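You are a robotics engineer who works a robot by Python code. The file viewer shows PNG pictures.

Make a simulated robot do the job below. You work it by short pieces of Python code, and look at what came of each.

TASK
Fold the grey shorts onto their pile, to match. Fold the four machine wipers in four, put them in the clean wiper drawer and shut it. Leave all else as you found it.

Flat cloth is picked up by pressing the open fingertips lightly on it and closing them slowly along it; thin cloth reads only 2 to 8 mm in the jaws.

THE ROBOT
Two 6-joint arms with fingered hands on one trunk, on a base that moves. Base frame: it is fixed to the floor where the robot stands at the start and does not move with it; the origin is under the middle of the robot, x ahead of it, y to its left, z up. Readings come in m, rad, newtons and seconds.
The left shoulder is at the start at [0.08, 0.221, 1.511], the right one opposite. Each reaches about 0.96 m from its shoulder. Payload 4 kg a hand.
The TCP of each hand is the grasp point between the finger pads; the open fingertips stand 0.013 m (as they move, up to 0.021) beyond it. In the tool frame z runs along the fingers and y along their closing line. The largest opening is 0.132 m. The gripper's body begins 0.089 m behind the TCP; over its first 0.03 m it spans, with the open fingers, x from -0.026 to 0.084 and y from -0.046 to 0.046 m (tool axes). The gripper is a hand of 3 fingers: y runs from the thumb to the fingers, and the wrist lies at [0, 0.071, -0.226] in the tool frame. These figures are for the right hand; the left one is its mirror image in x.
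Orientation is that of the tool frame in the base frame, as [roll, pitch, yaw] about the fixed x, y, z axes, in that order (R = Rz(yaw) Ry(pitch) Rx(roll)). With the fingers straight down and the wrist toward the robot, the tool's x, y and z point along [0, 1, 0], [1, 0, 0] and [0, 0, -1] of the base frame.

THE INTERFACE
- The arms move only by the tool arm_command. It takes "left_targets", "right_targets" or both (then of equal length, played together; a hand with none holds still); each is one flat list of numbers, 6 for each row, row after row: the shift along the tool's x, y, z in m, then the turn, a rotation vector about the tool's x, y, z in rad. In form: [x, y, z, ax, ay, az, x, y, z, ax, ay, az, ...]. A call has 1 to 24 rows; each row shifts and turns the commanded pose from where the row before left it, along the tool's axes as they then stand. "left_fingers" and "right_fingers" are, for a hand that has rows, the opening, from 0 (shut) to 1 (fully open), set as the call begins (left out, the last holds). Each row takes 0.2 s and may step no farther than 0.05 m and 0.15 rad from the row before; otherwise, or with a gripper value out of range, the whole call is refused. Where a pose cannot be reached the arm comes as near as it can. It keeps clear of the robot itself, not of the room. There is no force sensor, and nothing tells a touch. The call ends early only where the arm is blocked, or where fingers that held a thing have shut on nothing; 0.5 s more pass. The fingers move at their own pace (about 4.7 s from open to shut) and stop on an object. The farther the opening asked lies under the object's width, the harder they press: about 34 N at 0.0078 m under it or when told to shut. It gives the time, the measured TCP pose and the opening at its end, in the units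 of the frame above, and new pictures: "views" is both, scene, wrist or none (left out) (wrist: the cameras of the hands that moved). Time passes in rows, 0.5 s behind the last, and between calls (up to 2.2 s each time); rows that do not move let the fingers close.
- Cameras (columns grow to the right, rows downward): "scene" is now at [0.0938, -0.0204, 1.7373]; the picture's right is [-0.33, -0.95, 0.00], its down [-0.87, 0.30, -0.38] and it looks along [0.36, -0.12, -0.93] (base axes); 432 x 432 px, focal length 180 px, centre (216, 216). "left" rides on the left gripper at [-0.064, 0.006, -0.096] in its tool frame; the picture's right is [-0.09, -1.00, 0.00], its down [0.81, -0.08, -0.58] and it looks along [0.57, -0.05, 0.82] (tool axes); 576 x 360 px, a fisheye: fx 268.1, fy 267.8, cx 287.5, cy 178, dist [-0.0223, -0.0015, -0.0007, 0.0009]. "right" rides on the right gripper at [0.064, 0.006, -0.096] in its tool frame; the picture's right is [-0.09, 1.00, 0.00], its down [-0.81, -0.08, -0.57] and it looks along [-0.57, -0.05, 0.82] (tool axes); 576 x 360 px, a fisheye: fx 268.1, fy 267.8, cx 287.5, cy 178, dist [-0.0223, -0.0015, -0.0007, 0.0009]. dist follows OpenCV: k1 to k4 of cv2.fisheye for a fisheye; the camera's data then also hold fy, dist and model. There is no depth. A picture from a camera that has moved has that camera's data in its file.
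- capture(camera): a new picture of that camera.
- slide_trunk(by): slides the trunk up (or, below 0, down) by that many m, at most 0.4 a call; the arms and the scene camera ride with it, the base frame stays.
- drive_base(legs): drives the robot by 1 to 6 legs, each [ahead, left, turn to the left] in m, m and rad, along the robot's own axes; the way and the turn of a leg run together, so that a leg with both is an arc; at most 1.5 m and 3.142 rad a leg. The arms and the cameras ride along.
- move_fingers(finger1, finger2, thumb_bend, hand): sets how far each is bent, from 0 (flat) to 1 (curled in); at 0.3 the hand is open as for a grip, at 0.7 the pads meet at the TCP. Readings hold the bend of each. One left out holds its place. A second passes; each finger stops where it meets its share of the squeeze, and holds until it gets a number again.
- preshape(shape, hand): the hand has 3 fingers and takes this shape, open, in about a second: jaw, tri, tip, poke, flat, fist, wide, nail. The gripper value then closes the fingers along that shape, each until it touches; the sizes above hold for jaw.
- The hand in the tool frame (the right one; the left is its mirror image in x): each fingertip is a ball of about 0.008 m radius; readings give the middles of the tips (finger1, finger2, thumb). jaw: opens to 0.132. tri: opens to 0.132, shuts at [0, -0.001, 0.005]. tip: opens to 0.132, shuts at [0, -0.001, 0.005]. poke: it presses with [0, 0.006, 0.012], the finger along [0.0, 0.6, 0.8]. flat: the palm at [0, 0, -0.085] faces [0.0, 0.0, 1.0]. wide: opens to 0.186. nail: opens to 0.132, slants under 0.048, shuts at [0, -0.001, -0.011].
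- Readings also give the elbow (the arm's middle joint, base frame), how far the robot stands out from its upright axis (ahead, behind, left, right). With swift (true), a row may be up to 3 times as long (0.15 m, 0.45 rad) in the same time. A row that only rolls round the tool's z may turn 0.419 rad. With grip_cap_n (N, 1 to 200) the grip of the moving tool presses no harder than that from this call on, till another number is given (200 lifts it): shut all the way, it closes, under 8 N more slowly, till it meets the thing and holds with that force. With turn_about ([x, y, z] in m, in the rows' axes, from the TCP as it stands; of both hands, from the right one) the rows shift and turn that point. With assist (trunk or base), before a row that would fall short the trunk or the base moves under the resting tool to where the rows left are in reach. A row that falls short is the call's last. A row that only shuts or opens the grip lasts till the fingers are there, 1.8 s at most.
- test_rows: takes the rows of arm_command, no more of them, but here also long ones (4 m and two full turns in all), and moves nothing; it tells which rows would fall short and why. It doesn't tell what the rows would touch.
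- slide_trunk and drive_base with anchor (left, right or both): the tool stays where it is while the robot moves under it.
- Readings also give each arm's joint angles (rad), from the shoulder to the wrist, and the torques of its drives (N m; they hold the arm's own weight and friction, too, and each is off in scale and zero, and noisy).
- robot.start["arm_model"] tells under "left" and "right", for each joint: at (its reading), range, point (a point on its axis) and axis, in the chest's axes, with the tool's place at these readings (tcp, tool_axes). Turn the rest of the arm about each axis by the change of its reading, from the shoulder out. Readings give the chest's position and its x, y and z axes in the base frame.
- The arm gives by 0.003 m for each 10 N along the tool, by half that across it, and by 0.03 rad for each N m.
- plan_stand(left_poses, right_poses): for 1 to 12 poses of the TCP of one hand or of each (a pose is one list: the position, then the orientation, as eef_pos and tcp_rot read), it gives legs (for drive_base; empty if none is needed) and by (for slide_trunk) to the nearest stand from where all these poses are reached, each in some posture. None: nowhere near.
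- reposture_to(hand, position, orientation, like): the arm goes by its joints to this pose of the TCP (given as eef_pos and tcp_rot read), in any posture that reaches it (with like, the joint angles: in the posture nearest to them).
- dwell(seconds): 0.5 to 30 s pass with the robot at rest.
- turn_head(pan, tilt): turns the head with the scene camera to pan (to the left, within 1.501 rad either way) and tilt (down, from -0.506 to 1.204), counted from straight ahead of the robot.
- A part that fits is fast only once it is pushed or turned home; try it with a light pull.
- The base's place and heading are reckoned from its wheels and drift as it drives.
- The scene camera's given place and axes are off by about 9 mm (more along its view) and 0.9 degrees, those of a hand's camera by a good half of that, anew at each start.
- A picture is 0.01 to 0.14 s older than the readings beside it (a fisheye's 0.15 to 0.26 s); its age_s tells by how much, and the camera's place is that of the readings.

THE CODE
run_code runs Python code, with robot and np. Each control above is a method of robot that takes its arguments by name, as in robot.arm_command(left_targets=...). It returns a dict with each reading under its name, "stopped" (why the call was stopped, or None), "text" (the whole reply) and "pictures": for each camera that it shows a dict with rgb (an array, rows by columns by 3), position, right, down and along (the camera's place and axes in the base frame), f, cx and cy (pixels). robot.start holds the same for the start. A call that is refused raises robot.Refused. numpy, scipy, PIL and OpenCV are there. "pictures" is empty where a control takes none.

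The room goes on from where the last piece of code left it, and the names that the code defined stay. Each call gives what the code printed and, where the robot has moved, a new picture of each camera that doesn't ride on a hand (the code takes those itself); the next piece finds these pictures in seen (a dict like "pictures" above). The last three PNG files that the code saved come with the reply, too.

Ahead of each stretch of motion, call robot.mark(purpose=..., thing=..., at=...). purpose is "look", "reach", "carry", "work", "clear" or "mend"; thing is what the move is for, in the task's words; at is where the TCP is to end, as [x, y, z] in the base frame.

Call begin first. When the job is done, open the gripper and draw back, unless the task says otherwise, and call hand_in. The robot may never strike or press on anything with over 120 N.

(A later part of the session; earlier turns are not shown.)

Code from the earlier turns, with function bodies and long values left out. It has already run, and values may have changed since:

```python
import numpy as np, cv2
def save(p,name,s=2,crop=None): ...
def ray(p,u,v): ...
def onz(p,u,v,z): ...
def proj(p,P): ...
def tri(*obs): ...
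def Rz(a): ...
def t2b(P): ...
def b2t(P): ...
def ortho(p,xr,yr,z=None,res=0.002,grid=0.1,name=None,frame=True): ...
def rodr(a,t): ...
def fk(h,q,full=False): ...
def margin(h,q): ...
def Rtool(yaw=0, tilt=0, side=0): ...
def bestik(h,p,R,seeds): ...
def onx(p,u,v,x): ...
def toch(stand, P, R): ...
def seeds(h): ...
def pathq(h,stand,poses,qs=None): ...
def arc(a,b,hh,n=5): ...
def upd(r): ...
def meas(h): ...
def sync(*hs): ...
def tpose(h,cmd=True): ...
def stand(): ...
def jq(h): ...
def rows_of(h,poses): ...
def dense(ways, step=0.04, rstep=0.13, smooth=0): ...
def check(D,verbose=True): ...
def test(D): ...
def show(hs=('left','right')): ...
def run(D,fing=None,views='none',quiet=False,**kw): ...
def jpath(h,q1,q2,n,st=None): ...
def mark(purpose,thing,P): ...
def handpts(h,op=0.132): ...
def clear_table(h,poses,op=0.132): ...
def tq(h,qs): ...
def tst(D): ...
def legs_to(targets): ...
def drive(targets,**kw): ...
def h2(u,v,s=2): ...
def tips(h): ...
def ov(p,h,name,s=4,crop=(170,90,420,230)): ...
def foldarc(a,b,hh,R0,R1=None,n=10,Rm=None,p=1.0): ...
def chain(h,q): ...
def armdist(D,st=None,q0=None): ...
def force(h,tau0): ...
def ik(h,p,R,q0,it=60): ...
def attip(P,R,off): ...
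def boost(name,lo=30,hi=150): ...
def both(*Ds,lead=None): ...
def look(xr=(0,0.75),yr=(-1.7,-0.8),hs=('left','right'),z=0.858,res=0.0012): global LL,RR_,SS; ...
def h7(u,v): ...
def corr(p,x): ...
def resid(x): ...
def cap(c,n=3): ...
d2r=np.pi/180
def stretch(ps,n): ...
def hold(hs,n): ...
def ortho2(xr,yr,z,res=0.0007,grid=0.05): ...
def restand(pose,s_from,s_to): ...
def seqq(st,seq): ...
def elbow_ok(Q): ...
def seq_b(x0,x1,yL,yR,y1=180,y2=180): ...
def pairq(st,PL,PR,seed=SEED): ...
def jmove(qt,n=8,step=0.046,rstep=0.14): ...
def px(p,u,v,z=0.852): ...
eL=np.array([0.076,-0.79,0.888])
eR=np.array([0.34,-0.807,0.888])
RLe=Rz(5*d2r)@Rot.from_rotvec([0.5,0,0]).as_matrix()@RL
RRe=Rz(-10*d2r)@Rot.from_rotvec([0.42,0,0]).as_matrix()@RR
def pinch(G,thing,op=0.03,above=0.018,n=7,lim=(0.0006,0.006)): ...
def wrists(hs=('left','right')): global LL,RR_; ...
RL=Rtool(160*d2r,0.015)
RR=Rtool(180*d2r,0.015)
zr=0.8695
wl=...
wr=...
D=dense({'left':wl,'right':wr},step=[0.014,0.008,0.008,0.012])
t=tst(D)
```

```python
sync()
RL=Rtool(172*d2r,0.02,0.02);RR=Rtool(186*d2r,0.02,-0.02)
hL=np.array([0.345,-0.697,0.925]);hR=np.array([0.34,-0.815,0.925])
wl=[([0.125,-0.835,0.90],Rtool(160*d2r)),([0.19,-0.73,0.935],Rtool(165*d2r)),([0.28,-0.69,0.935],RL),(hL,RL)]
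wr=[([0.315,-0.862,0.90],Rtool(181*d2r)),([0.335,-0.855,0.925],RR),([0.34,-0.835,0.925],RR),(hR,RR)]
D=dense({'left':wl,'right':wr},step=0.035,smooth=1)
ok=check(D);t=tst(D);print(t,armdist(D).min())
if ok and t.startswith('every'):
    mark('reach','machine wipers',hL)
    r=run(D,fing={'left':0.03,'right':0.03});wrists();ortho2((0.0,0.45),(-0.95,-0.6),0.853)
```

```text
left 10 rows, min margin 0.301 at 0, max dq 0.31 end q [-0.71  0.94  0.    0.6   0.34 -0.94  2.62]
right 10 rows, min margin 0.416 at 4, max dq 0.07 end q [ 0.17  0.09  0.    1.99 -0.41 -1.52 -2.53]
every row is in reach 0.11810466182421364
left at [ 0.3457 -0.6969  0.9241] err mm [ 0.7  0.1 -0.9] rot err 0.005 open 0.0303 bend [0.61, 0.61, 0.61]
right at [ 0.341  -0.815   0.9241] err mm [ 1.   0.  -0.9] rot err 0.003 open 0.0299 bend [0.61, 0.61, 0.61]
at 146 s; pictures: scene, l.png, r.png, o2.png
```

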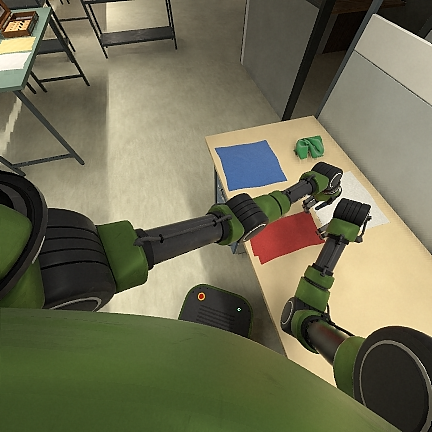

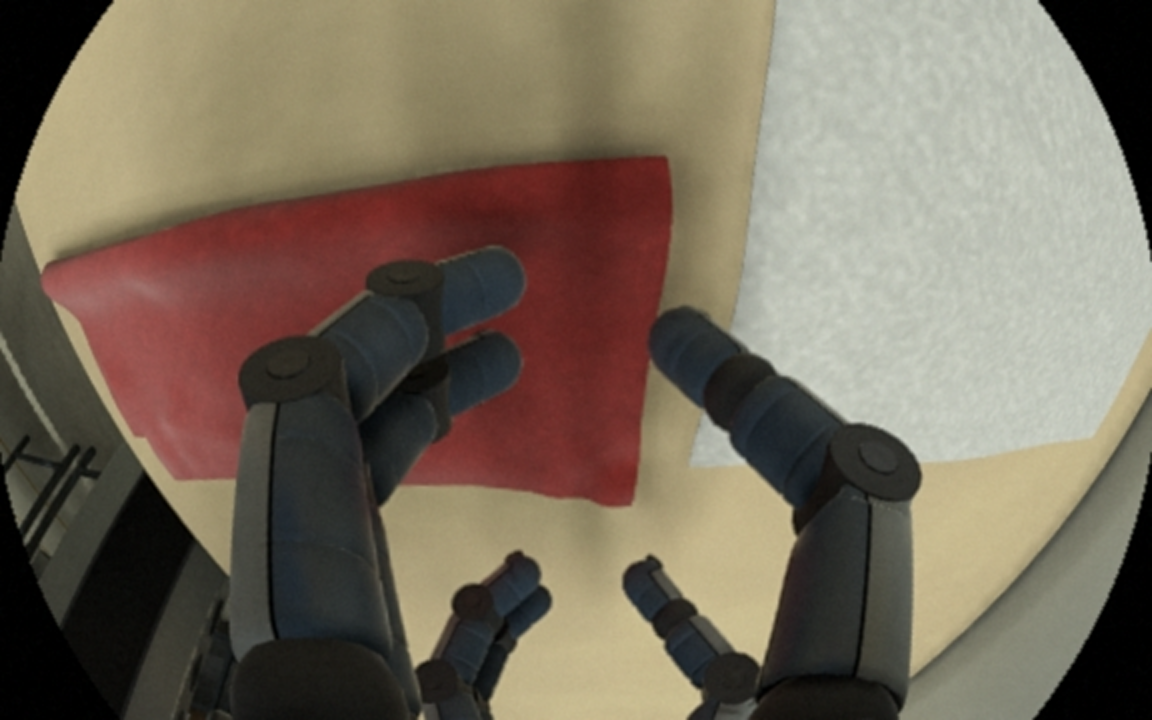

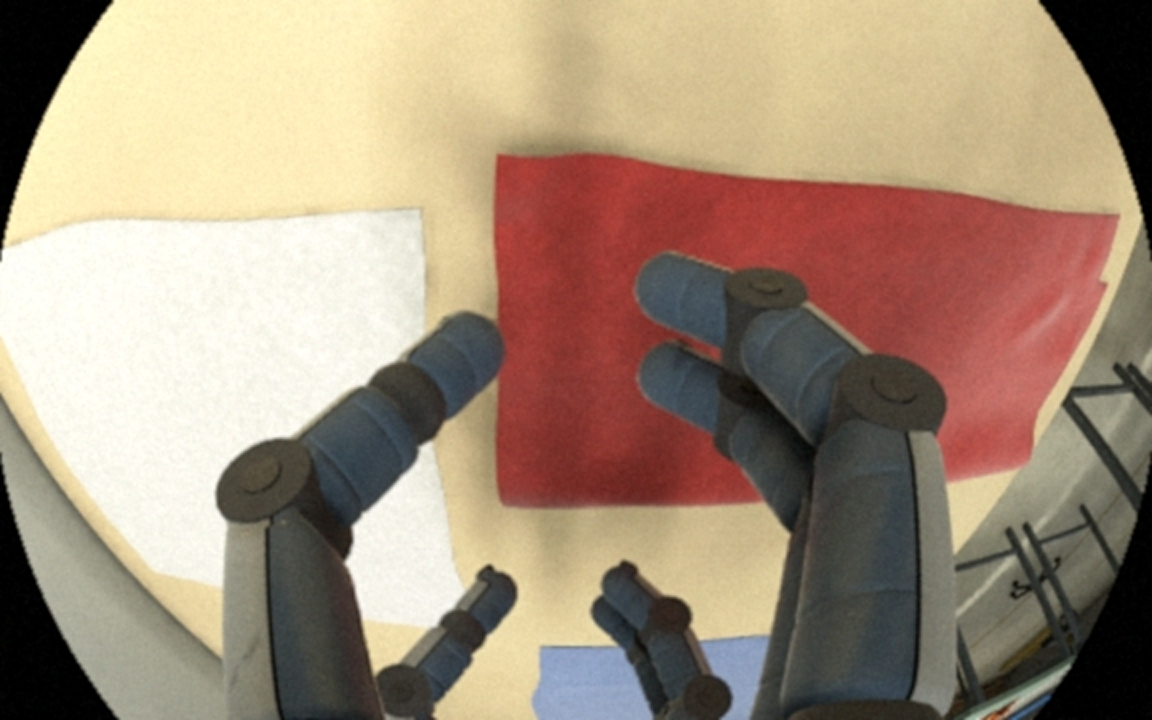

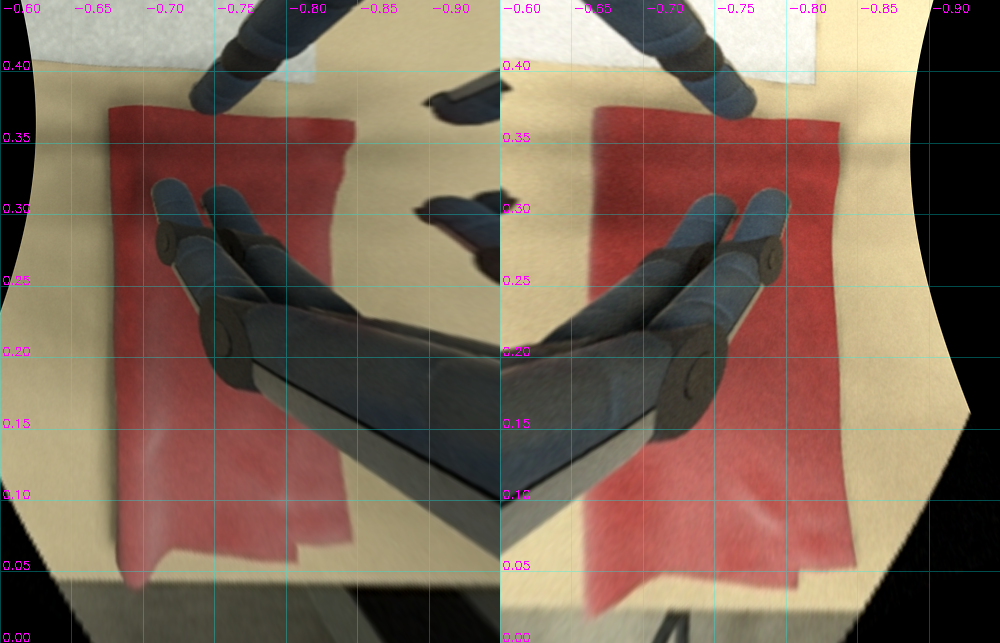

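```python
sync()
gL=np.array([0.344,-0.695,0.8633]);gR=np.array([0.335,-0.808,0.8633])
RL=Rtool(173*d2r,0.025,0.02);RR=Rtool(185*d2r,0.025,-0.02)
eL=np.array([0.10,-0.702,0.888]);eR=np.array([0.103,-0.815,0.888])
RLe=Rtool(175*d2r,-0.45,0.06);RRe=Rtool(182*d2r,-0.45,-0.06)
RLs=Rtool(172*d2r,0.0,0.04);RRs=Rtool(182*d2r,0.0,-0.04)
Dall=dense({'left':[(gL,RL)]+foldarc(gL,eL,0.08,RL,RLe,p=0.7)+[([0.11,-0.702,0.873],RLs),([0.0,-0.702,0.873],RLs)],'right':[(gR,RR)]+foldarc(gR,eR,0.08,RR,RRe,p=0.7)+[([0.11,-0.815,0.873],RRs),([0.0,-0.815,0.873],RRs)]},smooth=1)
ok=check(Dall);t=tst(Dall);print(t,armdist(Dall).round(3))
```

```text
left 16 rows, min margin 0.192 at 0, max dq 0.47 end q [-0.43 -0.08  0.    2.01  0.46 -1.39  2.51]
right 16 rows, min margin 0.050 at 15, max dq 0.18 end q [-0.86 -0.22  0.    2.14 -0.75 -1.96 -1.6 ]
every row is in reach [0.115 0.113 0.113 0.113 0.113 0.113 0.113 0.113 0.113 0.113 0.113 0.113
 0.113 0.113 0.113 0.113]
at 146 s; pictures: scene
```

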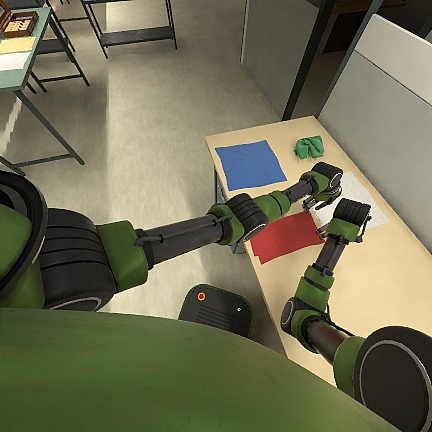

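```python
okp=pinch({'left':(gL,RL),'right':(gR,RR)},'machine wipers',op=0.036,n=8)
wl=foldarc(gL,eL,0.08,RL,RLe,n=14,p=0.7);wr=foldarc(gR,eR,0.08,RR,RRe,n=14,p=0.7)
if okp:
    r=run(dense({'left':wl[:4],'right':wr[:4]},smooth=1,step=0.02))
wrists()
```

```text
left hand would fall short: row 3, 5 (row 3: the arm is stretched; short by 0.006 m and 0.0 rad; the last pose is in reach with the trunk moved by -0.05 m; with assist th
at 146 s; pictures: scene, l.png, r.png
```

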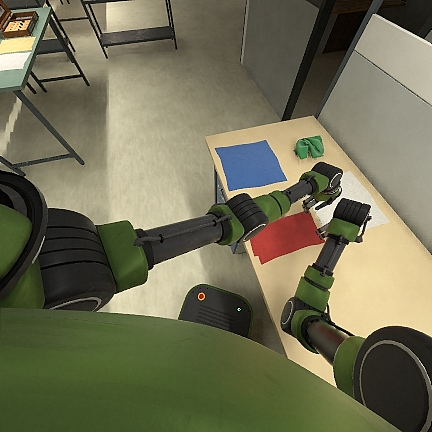

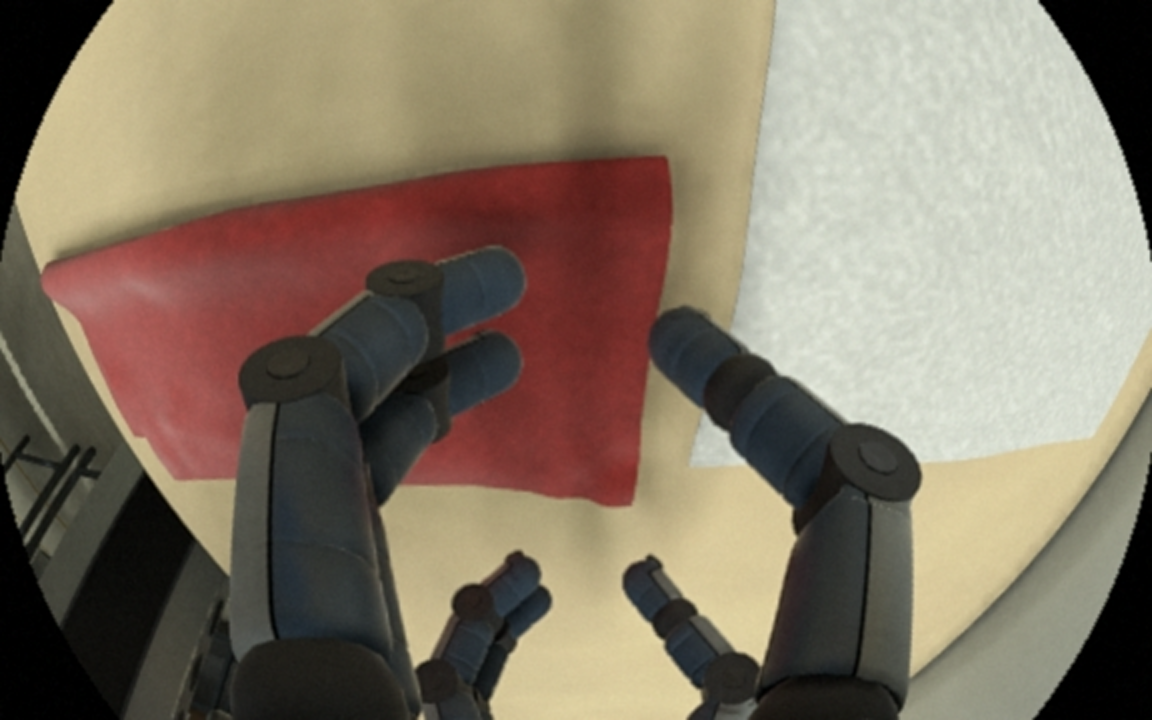

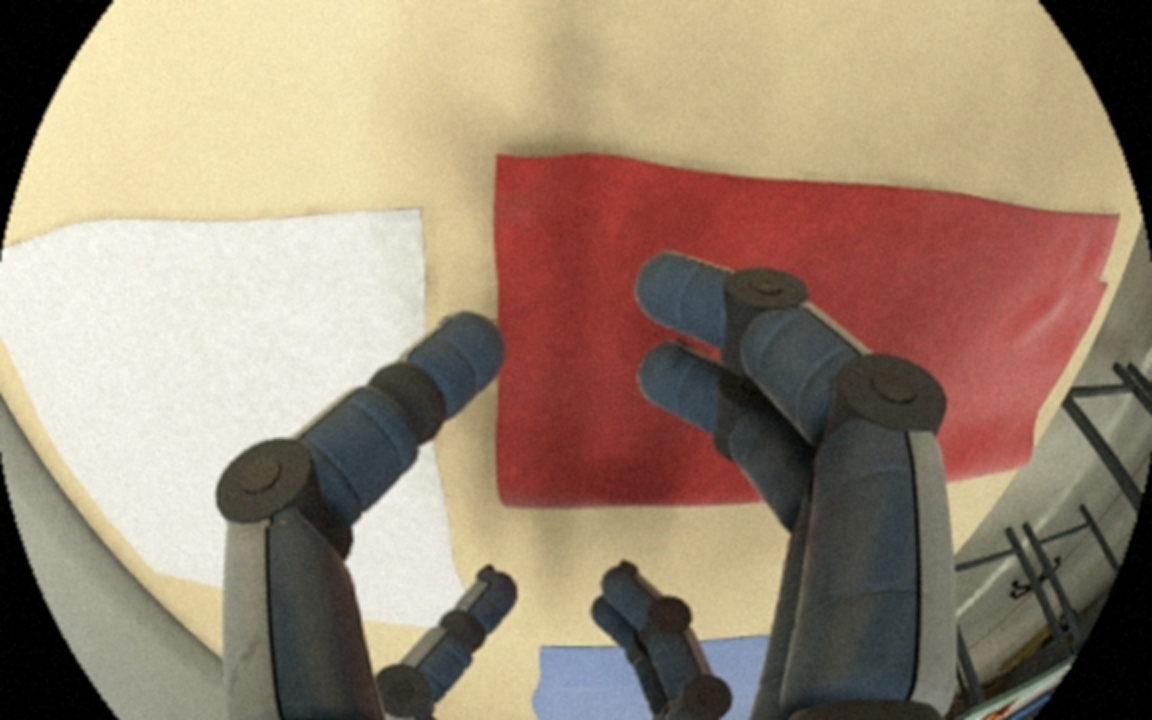

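```python
mark('reach','machine wipers',gL)
upd(robot.slide_trunk(by=-0.025));sync()
okp=pinch({'left':(gL,RL),'right':(gR,RR)},'machine wipers',op=0.036,n=8)
if okp:
    r=run(dense({'left':wl[:4],'right':wr[:4]},smooth=1,step=0.02))
wrists()
```

```text
left at [ 0.3448 -0.6947  0.8652] err mm [0.8 0.3 1.9] rot err 0.006 open 0.036 bend [0.59, 0.59, 0.59]
right at [ 0.336  -0.8076  0.8659] err mm [1.  0.4 2.6] rot err 0.007 open 0.036 bend [0.59, 0.59, 0.59]
left at [ 0.3452 -0.6955  0.8664] err mm [ 1.2 -0.5  3.1] rot err 0.005 open 0.0 bend [0.71, 0.7, 0.7]
right at [ 0.3351 -0.807   0.8661] err mm [0.1 1.  2.8] rot err 0.003 open 0.0 bend [0.73, 0.72, 0.73]
left at [ 0.2903 -0.6984  0.9312] err mm [-0.6 -1.8 -0. ] rot err 0.004 open 0.0 bend [0.71, 0.71, 0.69]
right at [ 0.2843 -0.8094  0.9315] err mm [-0.2  0.2  0.3] rot err 0.003 open 0.0 bend [0.73, 0.72, 0.73]
at 155 s; pictures: scene, l.png, r.png
```

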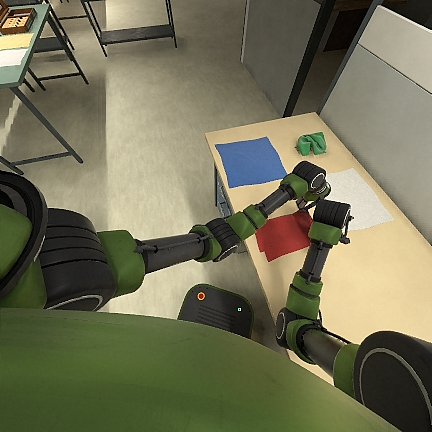

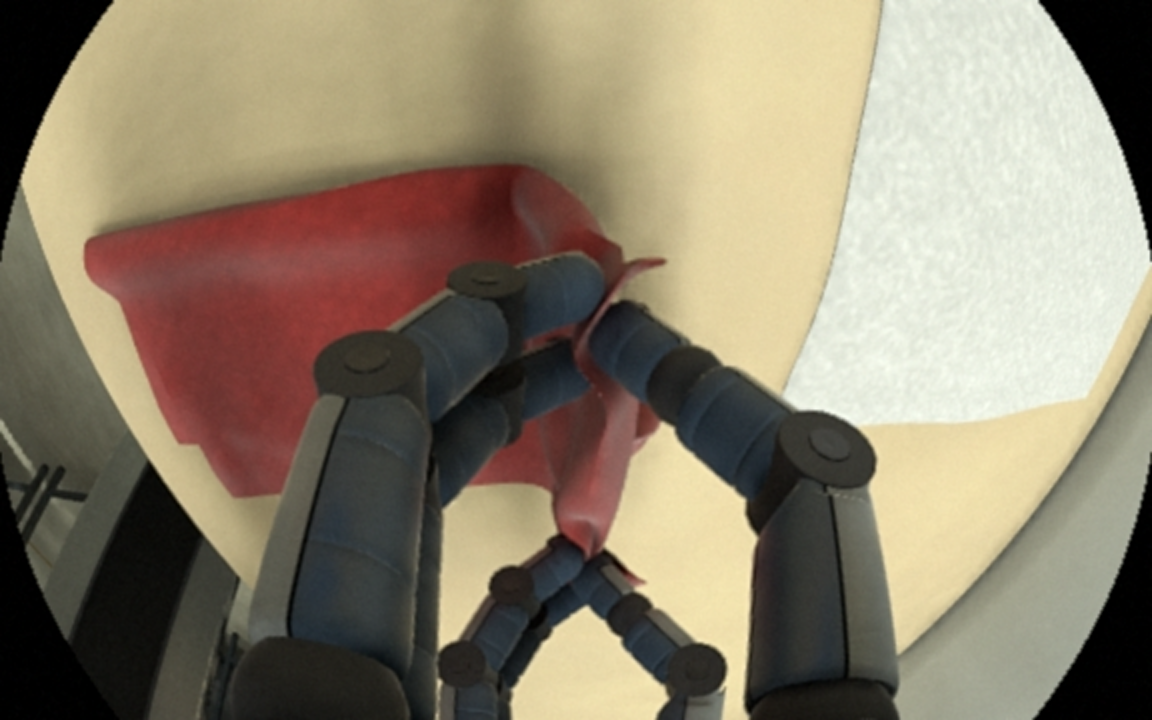

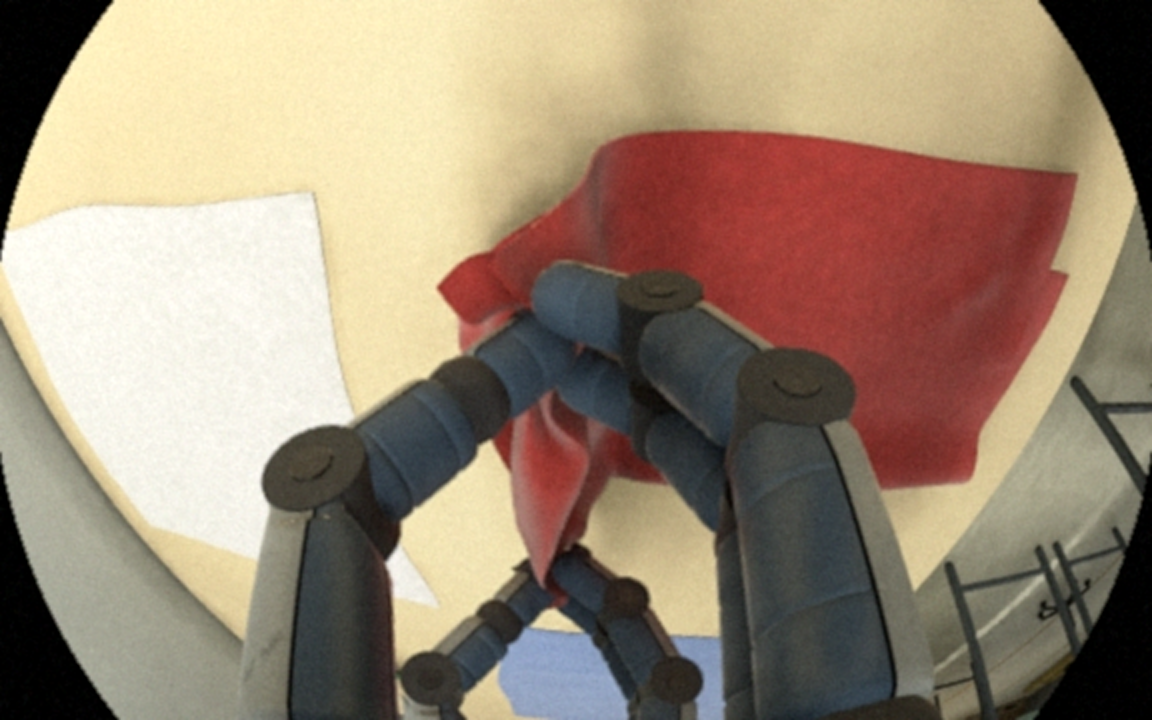

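```python
D=dense({'left':wl[4:],'right':wr[4:]},smooth=1,step=0.022)
t=tst(D);print(t)
if t.startswith('every'):
    mark('work','machine wipers',eL)
    r=run(D);look(xr=(-0.05,0.4),yr=(-1.0,-0.55),z=0.855,res=0.0007)
```

```text
every row is in reach
left at [ 0.0987 -0.7031  0.8879] err mm [-1.3 -1.1 -0.1] rot err 0.003 open 0.0 bend [0.71, 0.71, 0.69]
right at [ 0.1028 -0.8138  0.8889] err mm [-0.2  1.2  0.9] rot err 0.002 open 0.0 bend [0.73, 0.72, 0.74]
at 157 s; pictures: scene, l.png, r.png, o.png
```

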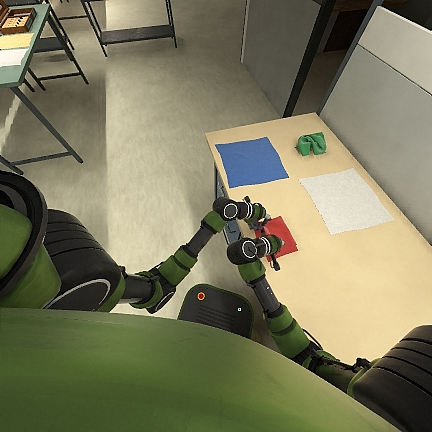

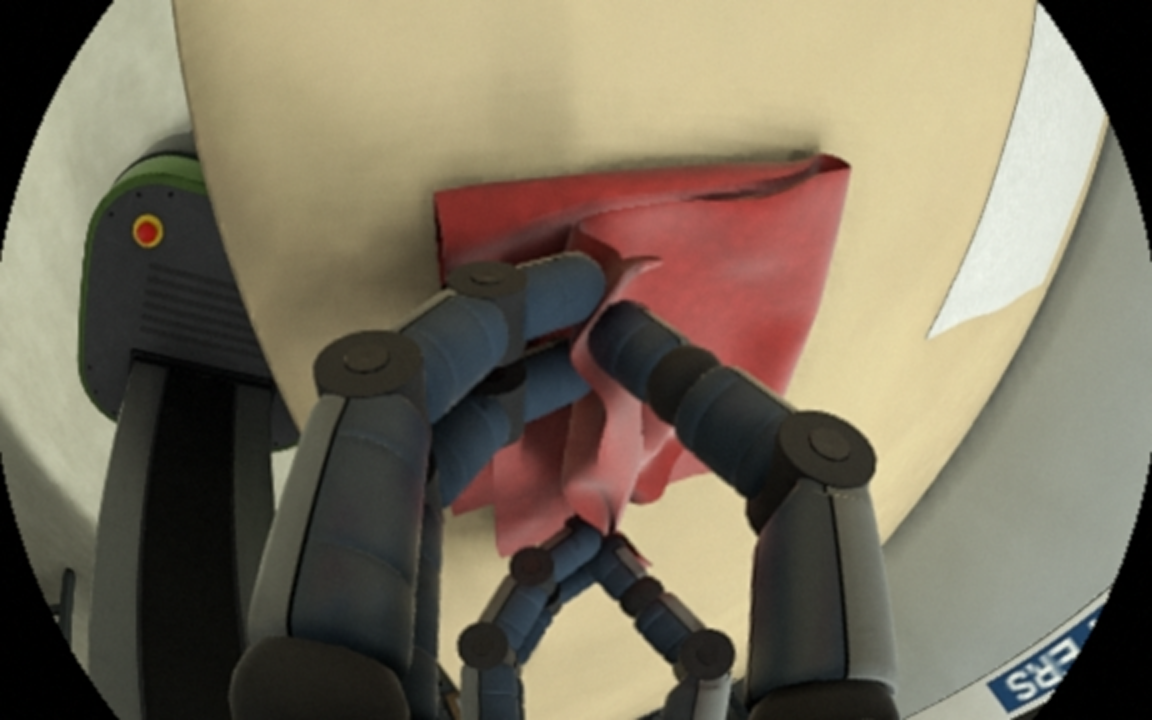

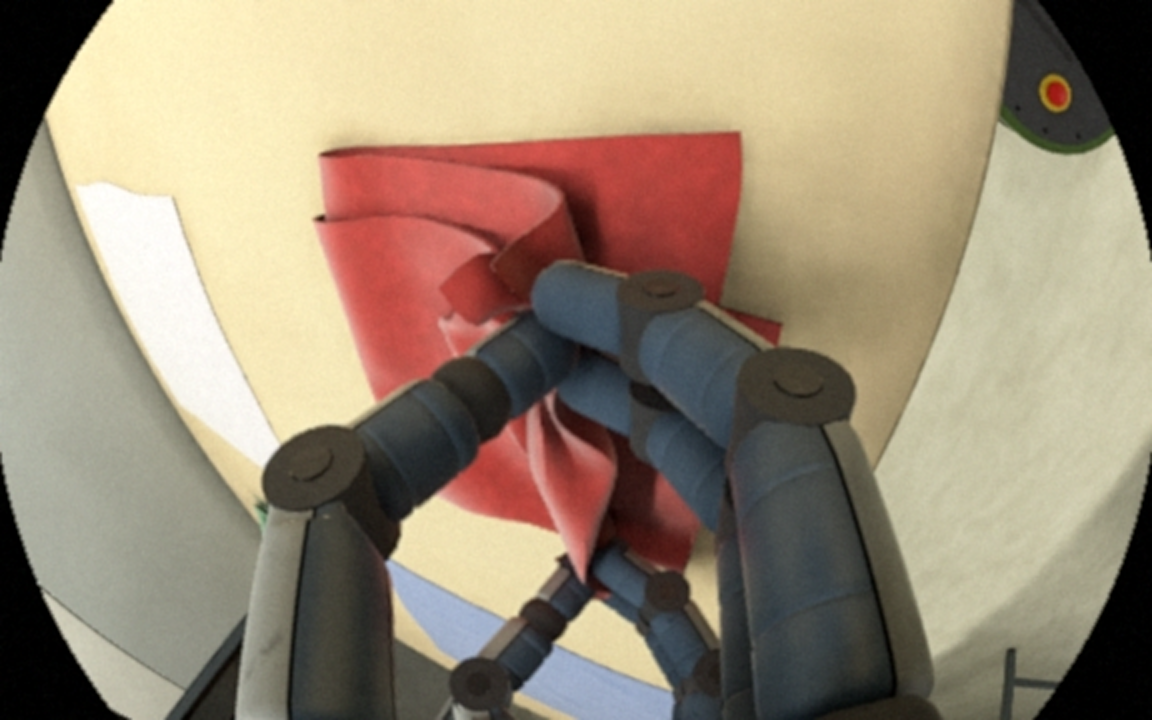

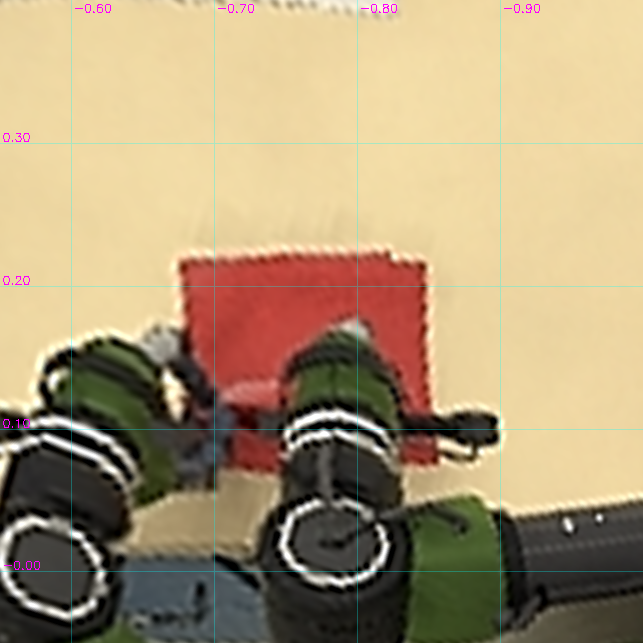

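```python
sync()
RLs=Rtool(172*d2r,-0.04,0.04);RRs=Rtool(180*d2r,-0.04,-0.06)
wl=[([0.108,-0.70,0.892],Rtool(173*d2r,-0.15,0.04)),([0.115,-0.70,0.874],RLs),([0.105,-0.70,0.8715],RLs),([0.02,-0.70,0.8715],RLs),([0.005,-0.70,0.885],Rtool(172*d2r,-0.2,0.04))]
wr=[([0.11,-0.815,0.892],Rtool(181*d2r,-0.15,-0.06)),([0.117,-0.815,0.874],RRs),([0.107,-0.815,0.8715],RRs),([0.022,-0.815,0.8715],RRs),([0.007,-0.815,0.885],Rtool(180*d2r,-0.2,-0.1))]
D=dense({'left':wl,'right':wr},step=[0.0013,0.005,0.01,0.012,0.015])
ok=check(D);t=tst(D);print(t)
if ok and t.startswith('every'):
    mark('work','machine wipers',wl[-1][0])
    r=run(D,fing={'left':0.066,'right':0.066});look(xr=(-0.05,0.4),yr=(-1.0,-0.55),z=0.855,res=0.0007)
```

```text
left 25 rows, min margin 0.383 at 12, max dq 0.08 end q [-0.35 -0.14  0.    2.12  0.63 -1.33  2.44]
right 25 rows, min margin -0.016 at 24, max dq 0.10 end q [-0.99 -0.2   0.    2.17 -1.   -2.01 -1.61]
right hand would fall short: row 24 (row 24: joint 5 at its end (1 is at the shoulder); short by 0.009 m and 0.07 rad; the last pose is in reach with the trunk moved by 0
at 157 s; pictures: scene
```

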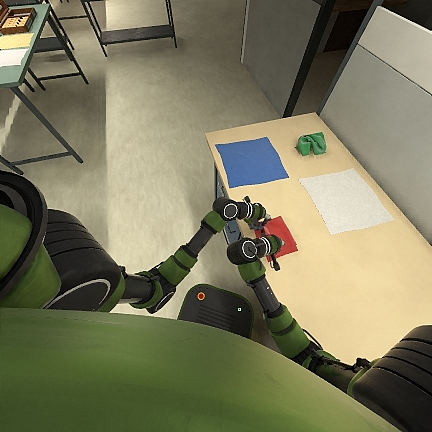

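```python
wl=[([0.108,-0.70,0.892],Rtool(173*d2r,-0.15,0.04)),([0.115,-0.70,0.874],RLs),([0.105,-0.70,0.8715],RLs),([0.015,-0.70,0.8715],RLs)]
wr=[([0.11,-0.815,0.892],Rtool(181*d2r,-0.15,-0.06)),([0.117,-0.815,0.874],RRs),([0.107,-0.815,0.8715],RRs),([0.017,-0.815,0.8715],Rtool(180*d2r,-0.04,-0.22))]
D=dense({'left':wl,'right':wr},step=[0.0013,0.005,0.01,0.012])
ok=check(D);t=tst(D);print(t)
if ok and t.startswith('every'):
    mark('work','machine wipers',wl[-1][0])
    r=run(D,fing={'left':0.066,'right':0.066});look(xr=(-0.05,0.4),yr=(-1.0,-0.55),z=0.855,res=0.0007)
```

```text
left 23 rows, min margin 0.383 at 12, max dq 0.04 end q [-0.43 -0.04  0.    2.03  0.48 -1.41  2.53]
right 23 rows, min margin 0.141 at 22, max dq 0.05 end q [-0.87 -0.31  0.    2.26 -0.81 -1.87 -1.5 ]
every row is in reach
left at [ 0.0158 -0.6992  0.872 ] err mm [0.8 0.8 0.5] rot err 0.008 open 0.066 bend [0.5, 0.5, 0.5]
right at [ 0.018  -0.8151  0.8702] err mm [ 1.  -0.1 -1.3] rot err 0.002 open 0.0663 bend [0.5, 0.5, 0.5]
at 163 s; pictures: scene, l.png, r.png, o.png
```

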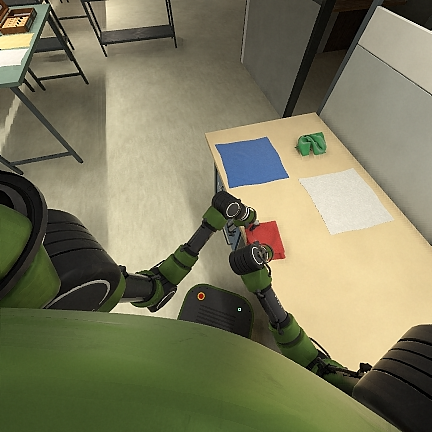

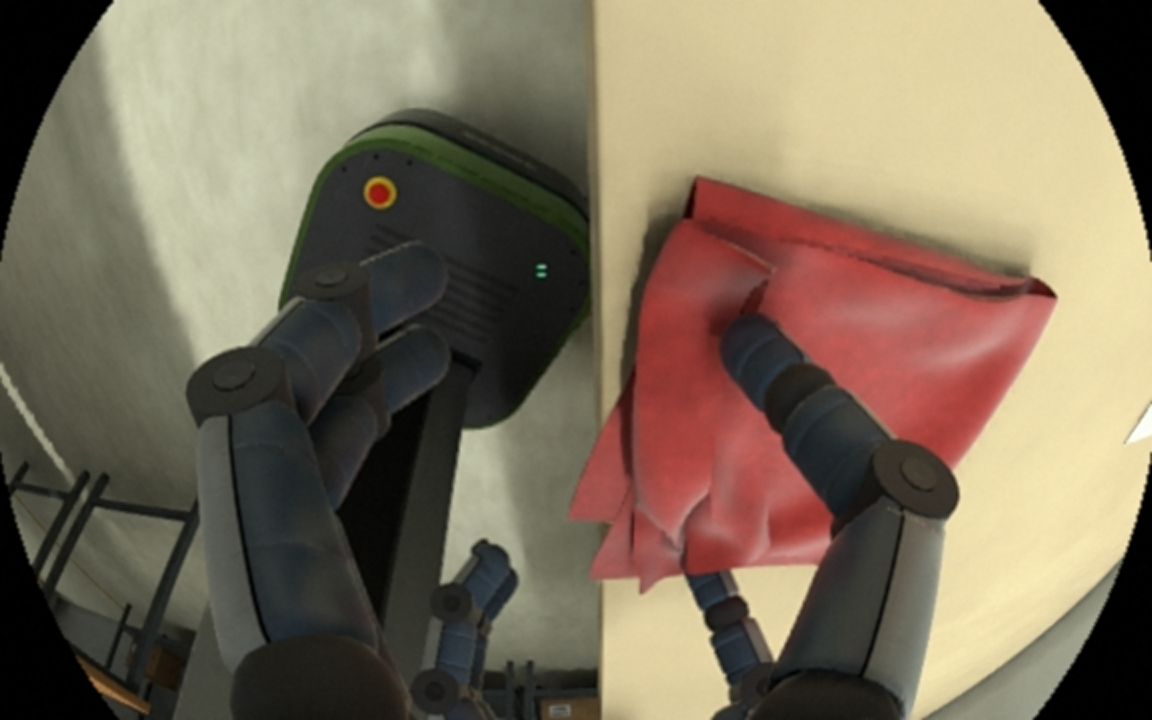

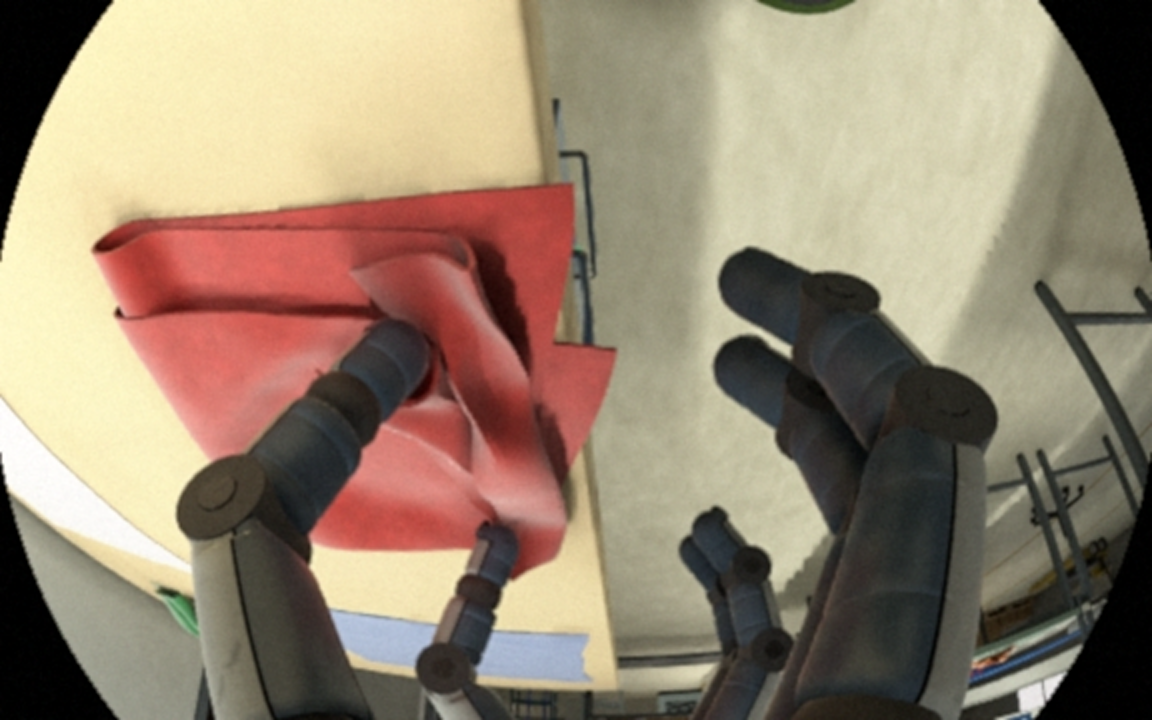

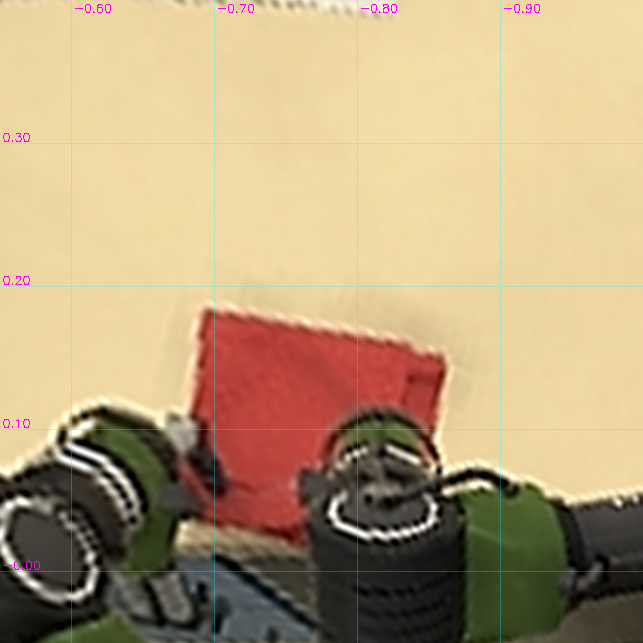

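```python
sync()
pL=tpose('left');pR=tpose('right')
wl=[(pL[0]+[0.006,0,0.012],pL[1]),(pL[0]+[0.02,0.005,0.05],pL[1]),([0.10,-0.66,0.96],Rtool(168*d2r,-0.05,0.04))]
wr=[(pR[0]+[0.006,0,0.012],pR[1]),(pR[0]+[0.02,0,0.05],Rtool(180*d2r,-0.04,-0.3)),([0.15,-0.81,0.96],Rtool(182*d2r,-0.05,-0.15))]
D=dense({'left':wl,'right':wr},step=[0.008,0.02,0.035])
ok=check(D);t=tst(D);print(t)
if ok and t.startswith('every'):
    mark('clear','machine wipers',wl[-1][0])
    r=run(D,fing={'left':0.06,'right':0.06});look(xr=(-0.05,0.8),yr=(-1.0,-0.05),z=0.853,res=0.001)
```

```text
left 9 rows, min margin 0.392 at 4, max dq 0.06 end q [-0.44  0.29  0.    1.89  0.51 -1.6   2.58]
right 9 rows, min margin 0.131 at 6, max dq 0.14 end q [-0.35 -0.15  0.    2.42 -0.7  -1.81 -2.12]
every row is in reach
left at [ 0.0997 -0.6607  0.9602] err mm [-0.3 -0.7  0.2] rot err 0.003 open 0.0598 bend [0.52, 0.52, 0.52]
right at [ 0.1499 -0.8106  0.9608] err mm [-0.1 -0.6  0.8] rot err 0.006 open 0.0598 bend [0.52, 0.52, 0.52]
at 165 s; pictures: scene, l.png, r.png, o.png
```

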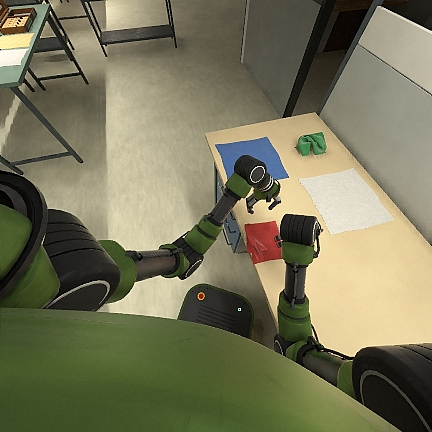

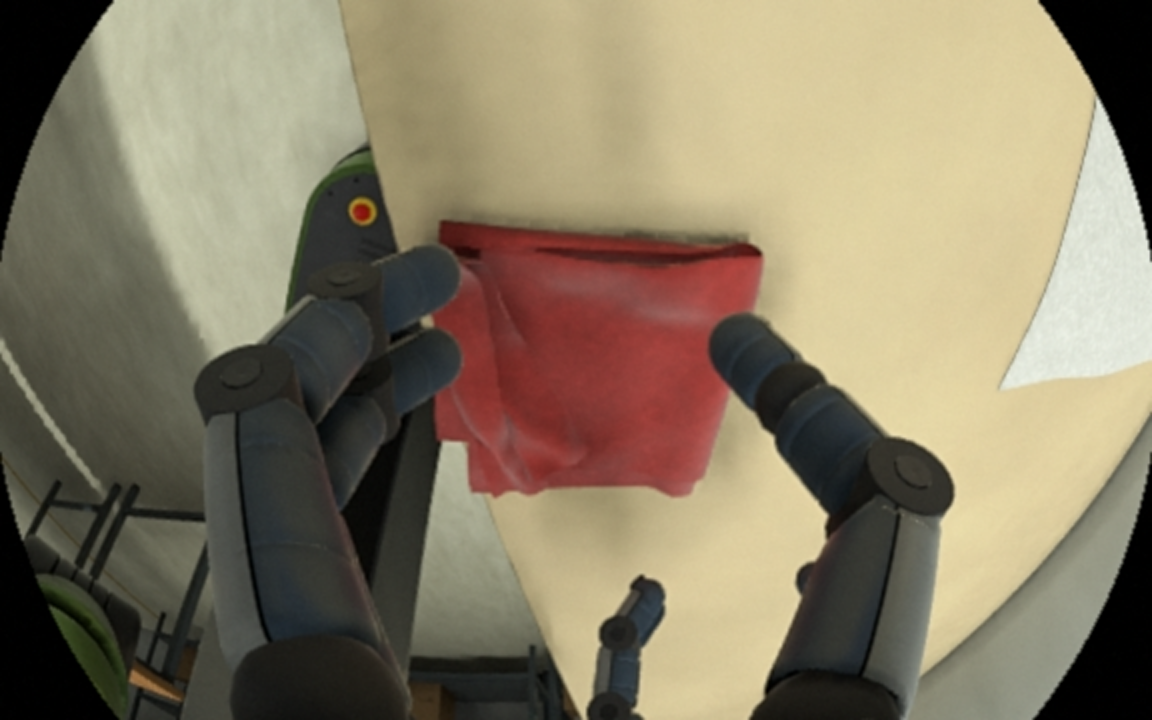

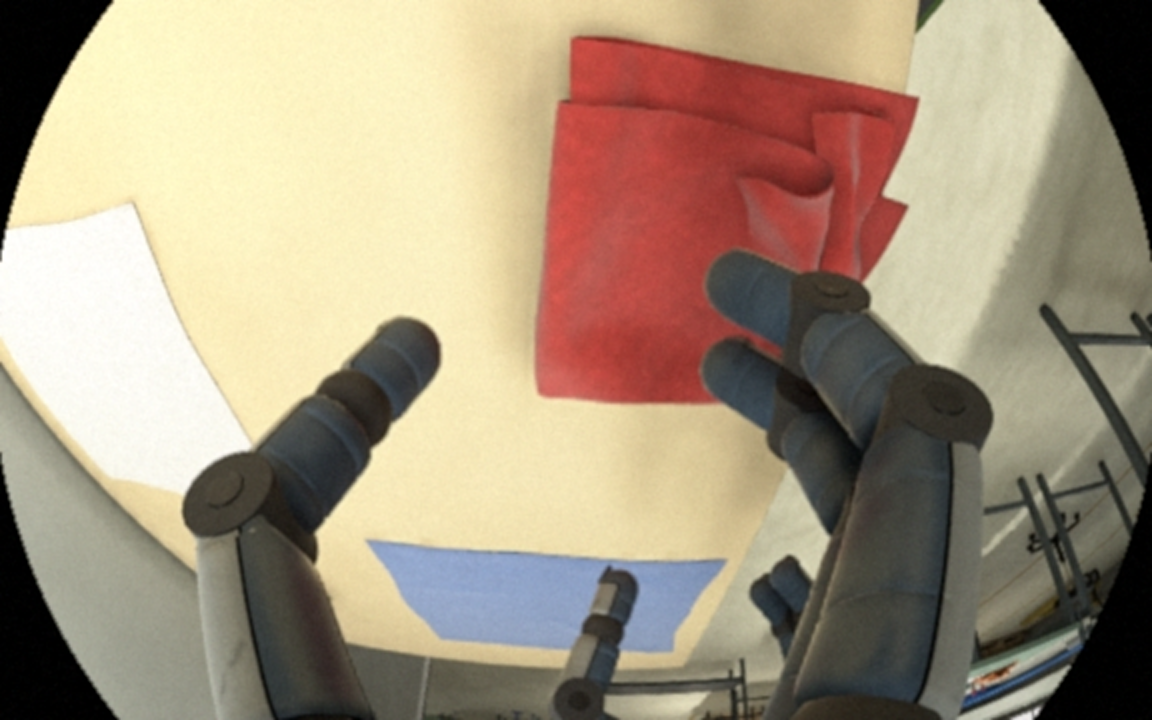

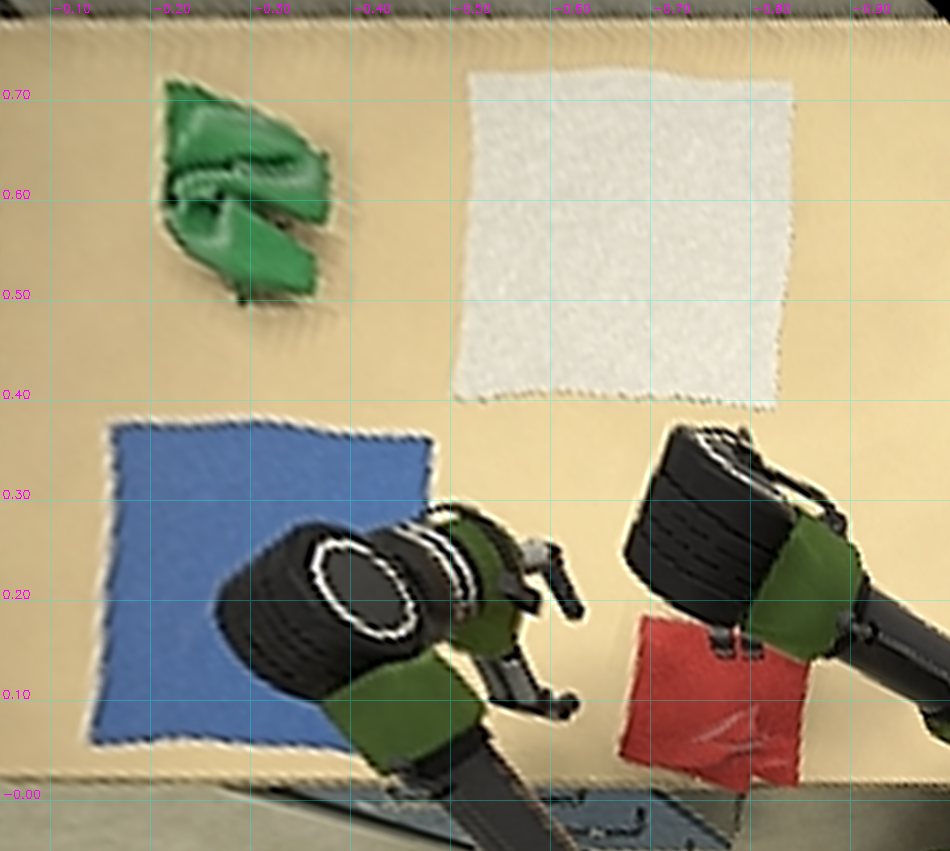

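```python
st=stand();print(st)
S_=cap('scene')
def tochest(P): return Rz(-st[2])@(np.array(P)-[st[0],st[1],0])
for uv in [(180,315),(186,295),(197,287),(222,288),(243,296),(253,310),(251,330)]: print(tochest(b2t(onz(S_,*uv,0.2))).round(3),end=' ')
print()
save(S_,'s.png',8,(170,170,280,340))
def seq_c(x0,x1,yL,yR):
    z=0.866;ym=(yL+yR)/2;xm=(x0+x1)/2
    return [(([x0+0.03,yL-0.015,z],Rtool(160*d2r)),([x1-0.03,yL-0.035,z],Rtool(185*d2r))),
       (([x0+0.03,ym,z+0.1],Rtool(160*d2r,0,-0.2)),([x1-0.03,ym,z+0.1],Rtool(185*d2r,0,-0.2))),
       (([x0+0.03,yR+0.04,z+0.03],Rtool(160*d2r,0,-0.45)),([x1-0.03,yR+0.03,z+0.03],Rtool(180*d2r,0,-0.4))),
       (([x0+0.06,yR,z],Rtool(160*d2r)),([x1-0.07,yR-0.02,z],Rtool(180*d2r))),
       (([xm,ym-0.025,z],Rtool(172*d2r,0,0.03)),([xm,yR+0.022,z],Rtool(182*d2r,0,-0.03))),
       (([xm-0.08,ym-0.025,z+0.17],Rtool(172*d2r,-0.3,0.05)),([xm-0.08,yR+0.022,z+0.17],Rtool(182*d2r,-0.3,-0.05))),
       (([xm+0.05,ym-0.025,z+0.01],Rtool(172*d2r,-0.2,0.05)),([xm+0.05,yR+0.022,z+0.01],Rtool(182*d2r,-0.2,-0.05)))]
res=[]
for hd in [0.7,0.85,1.0,1.15]:
  for sy in [-0.78,-0.72,-0.66,-0.6]:
    for sx in [-0.31,-0.35]:
        s_=(sx,sy,hd,st[3]);o=seqq(s_,seq_c(0.05,0.375,-0.145,-0.47))
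        if o: res.append((round(float(o[0]),2),round(float(o[1]),3),round(float(elbow_ok(o[2])),3),s_[:3],min(min(q['right'][3],q['left'][3]) for q in o[2]).round(2)))
res.sort(key=lambda a:-a[0])
for r in res[:10]: print(r)
```

```text
(np.float64(-0.2215483710753136), np.float64(-1.0517293041813922), 0.983, 1.3652)
[-0.007  0.231  0.2  ] [0.121 0.238 0.2  ] [0.194 0.182 0.2  ] [0.241 0.007 0.2  ] [ 0.234 -0.151  0.2  ] [ 0.169 -0.237  0.2  ] [ 0.05  -0.248  0.2  ] 
(0.05, 0.116, 0.199, (-0.31, -0.6, 0.7), np.float64(0.58))
(0.05, 0.115, 0.194, (-0.31, -0.66, 1.0), np.float64(0.79))
(0.04, 0.104, 0.197, (-0.35, -0.6, 0.85), np.float64(0.7))
at 165 s; pictures: s.png
```

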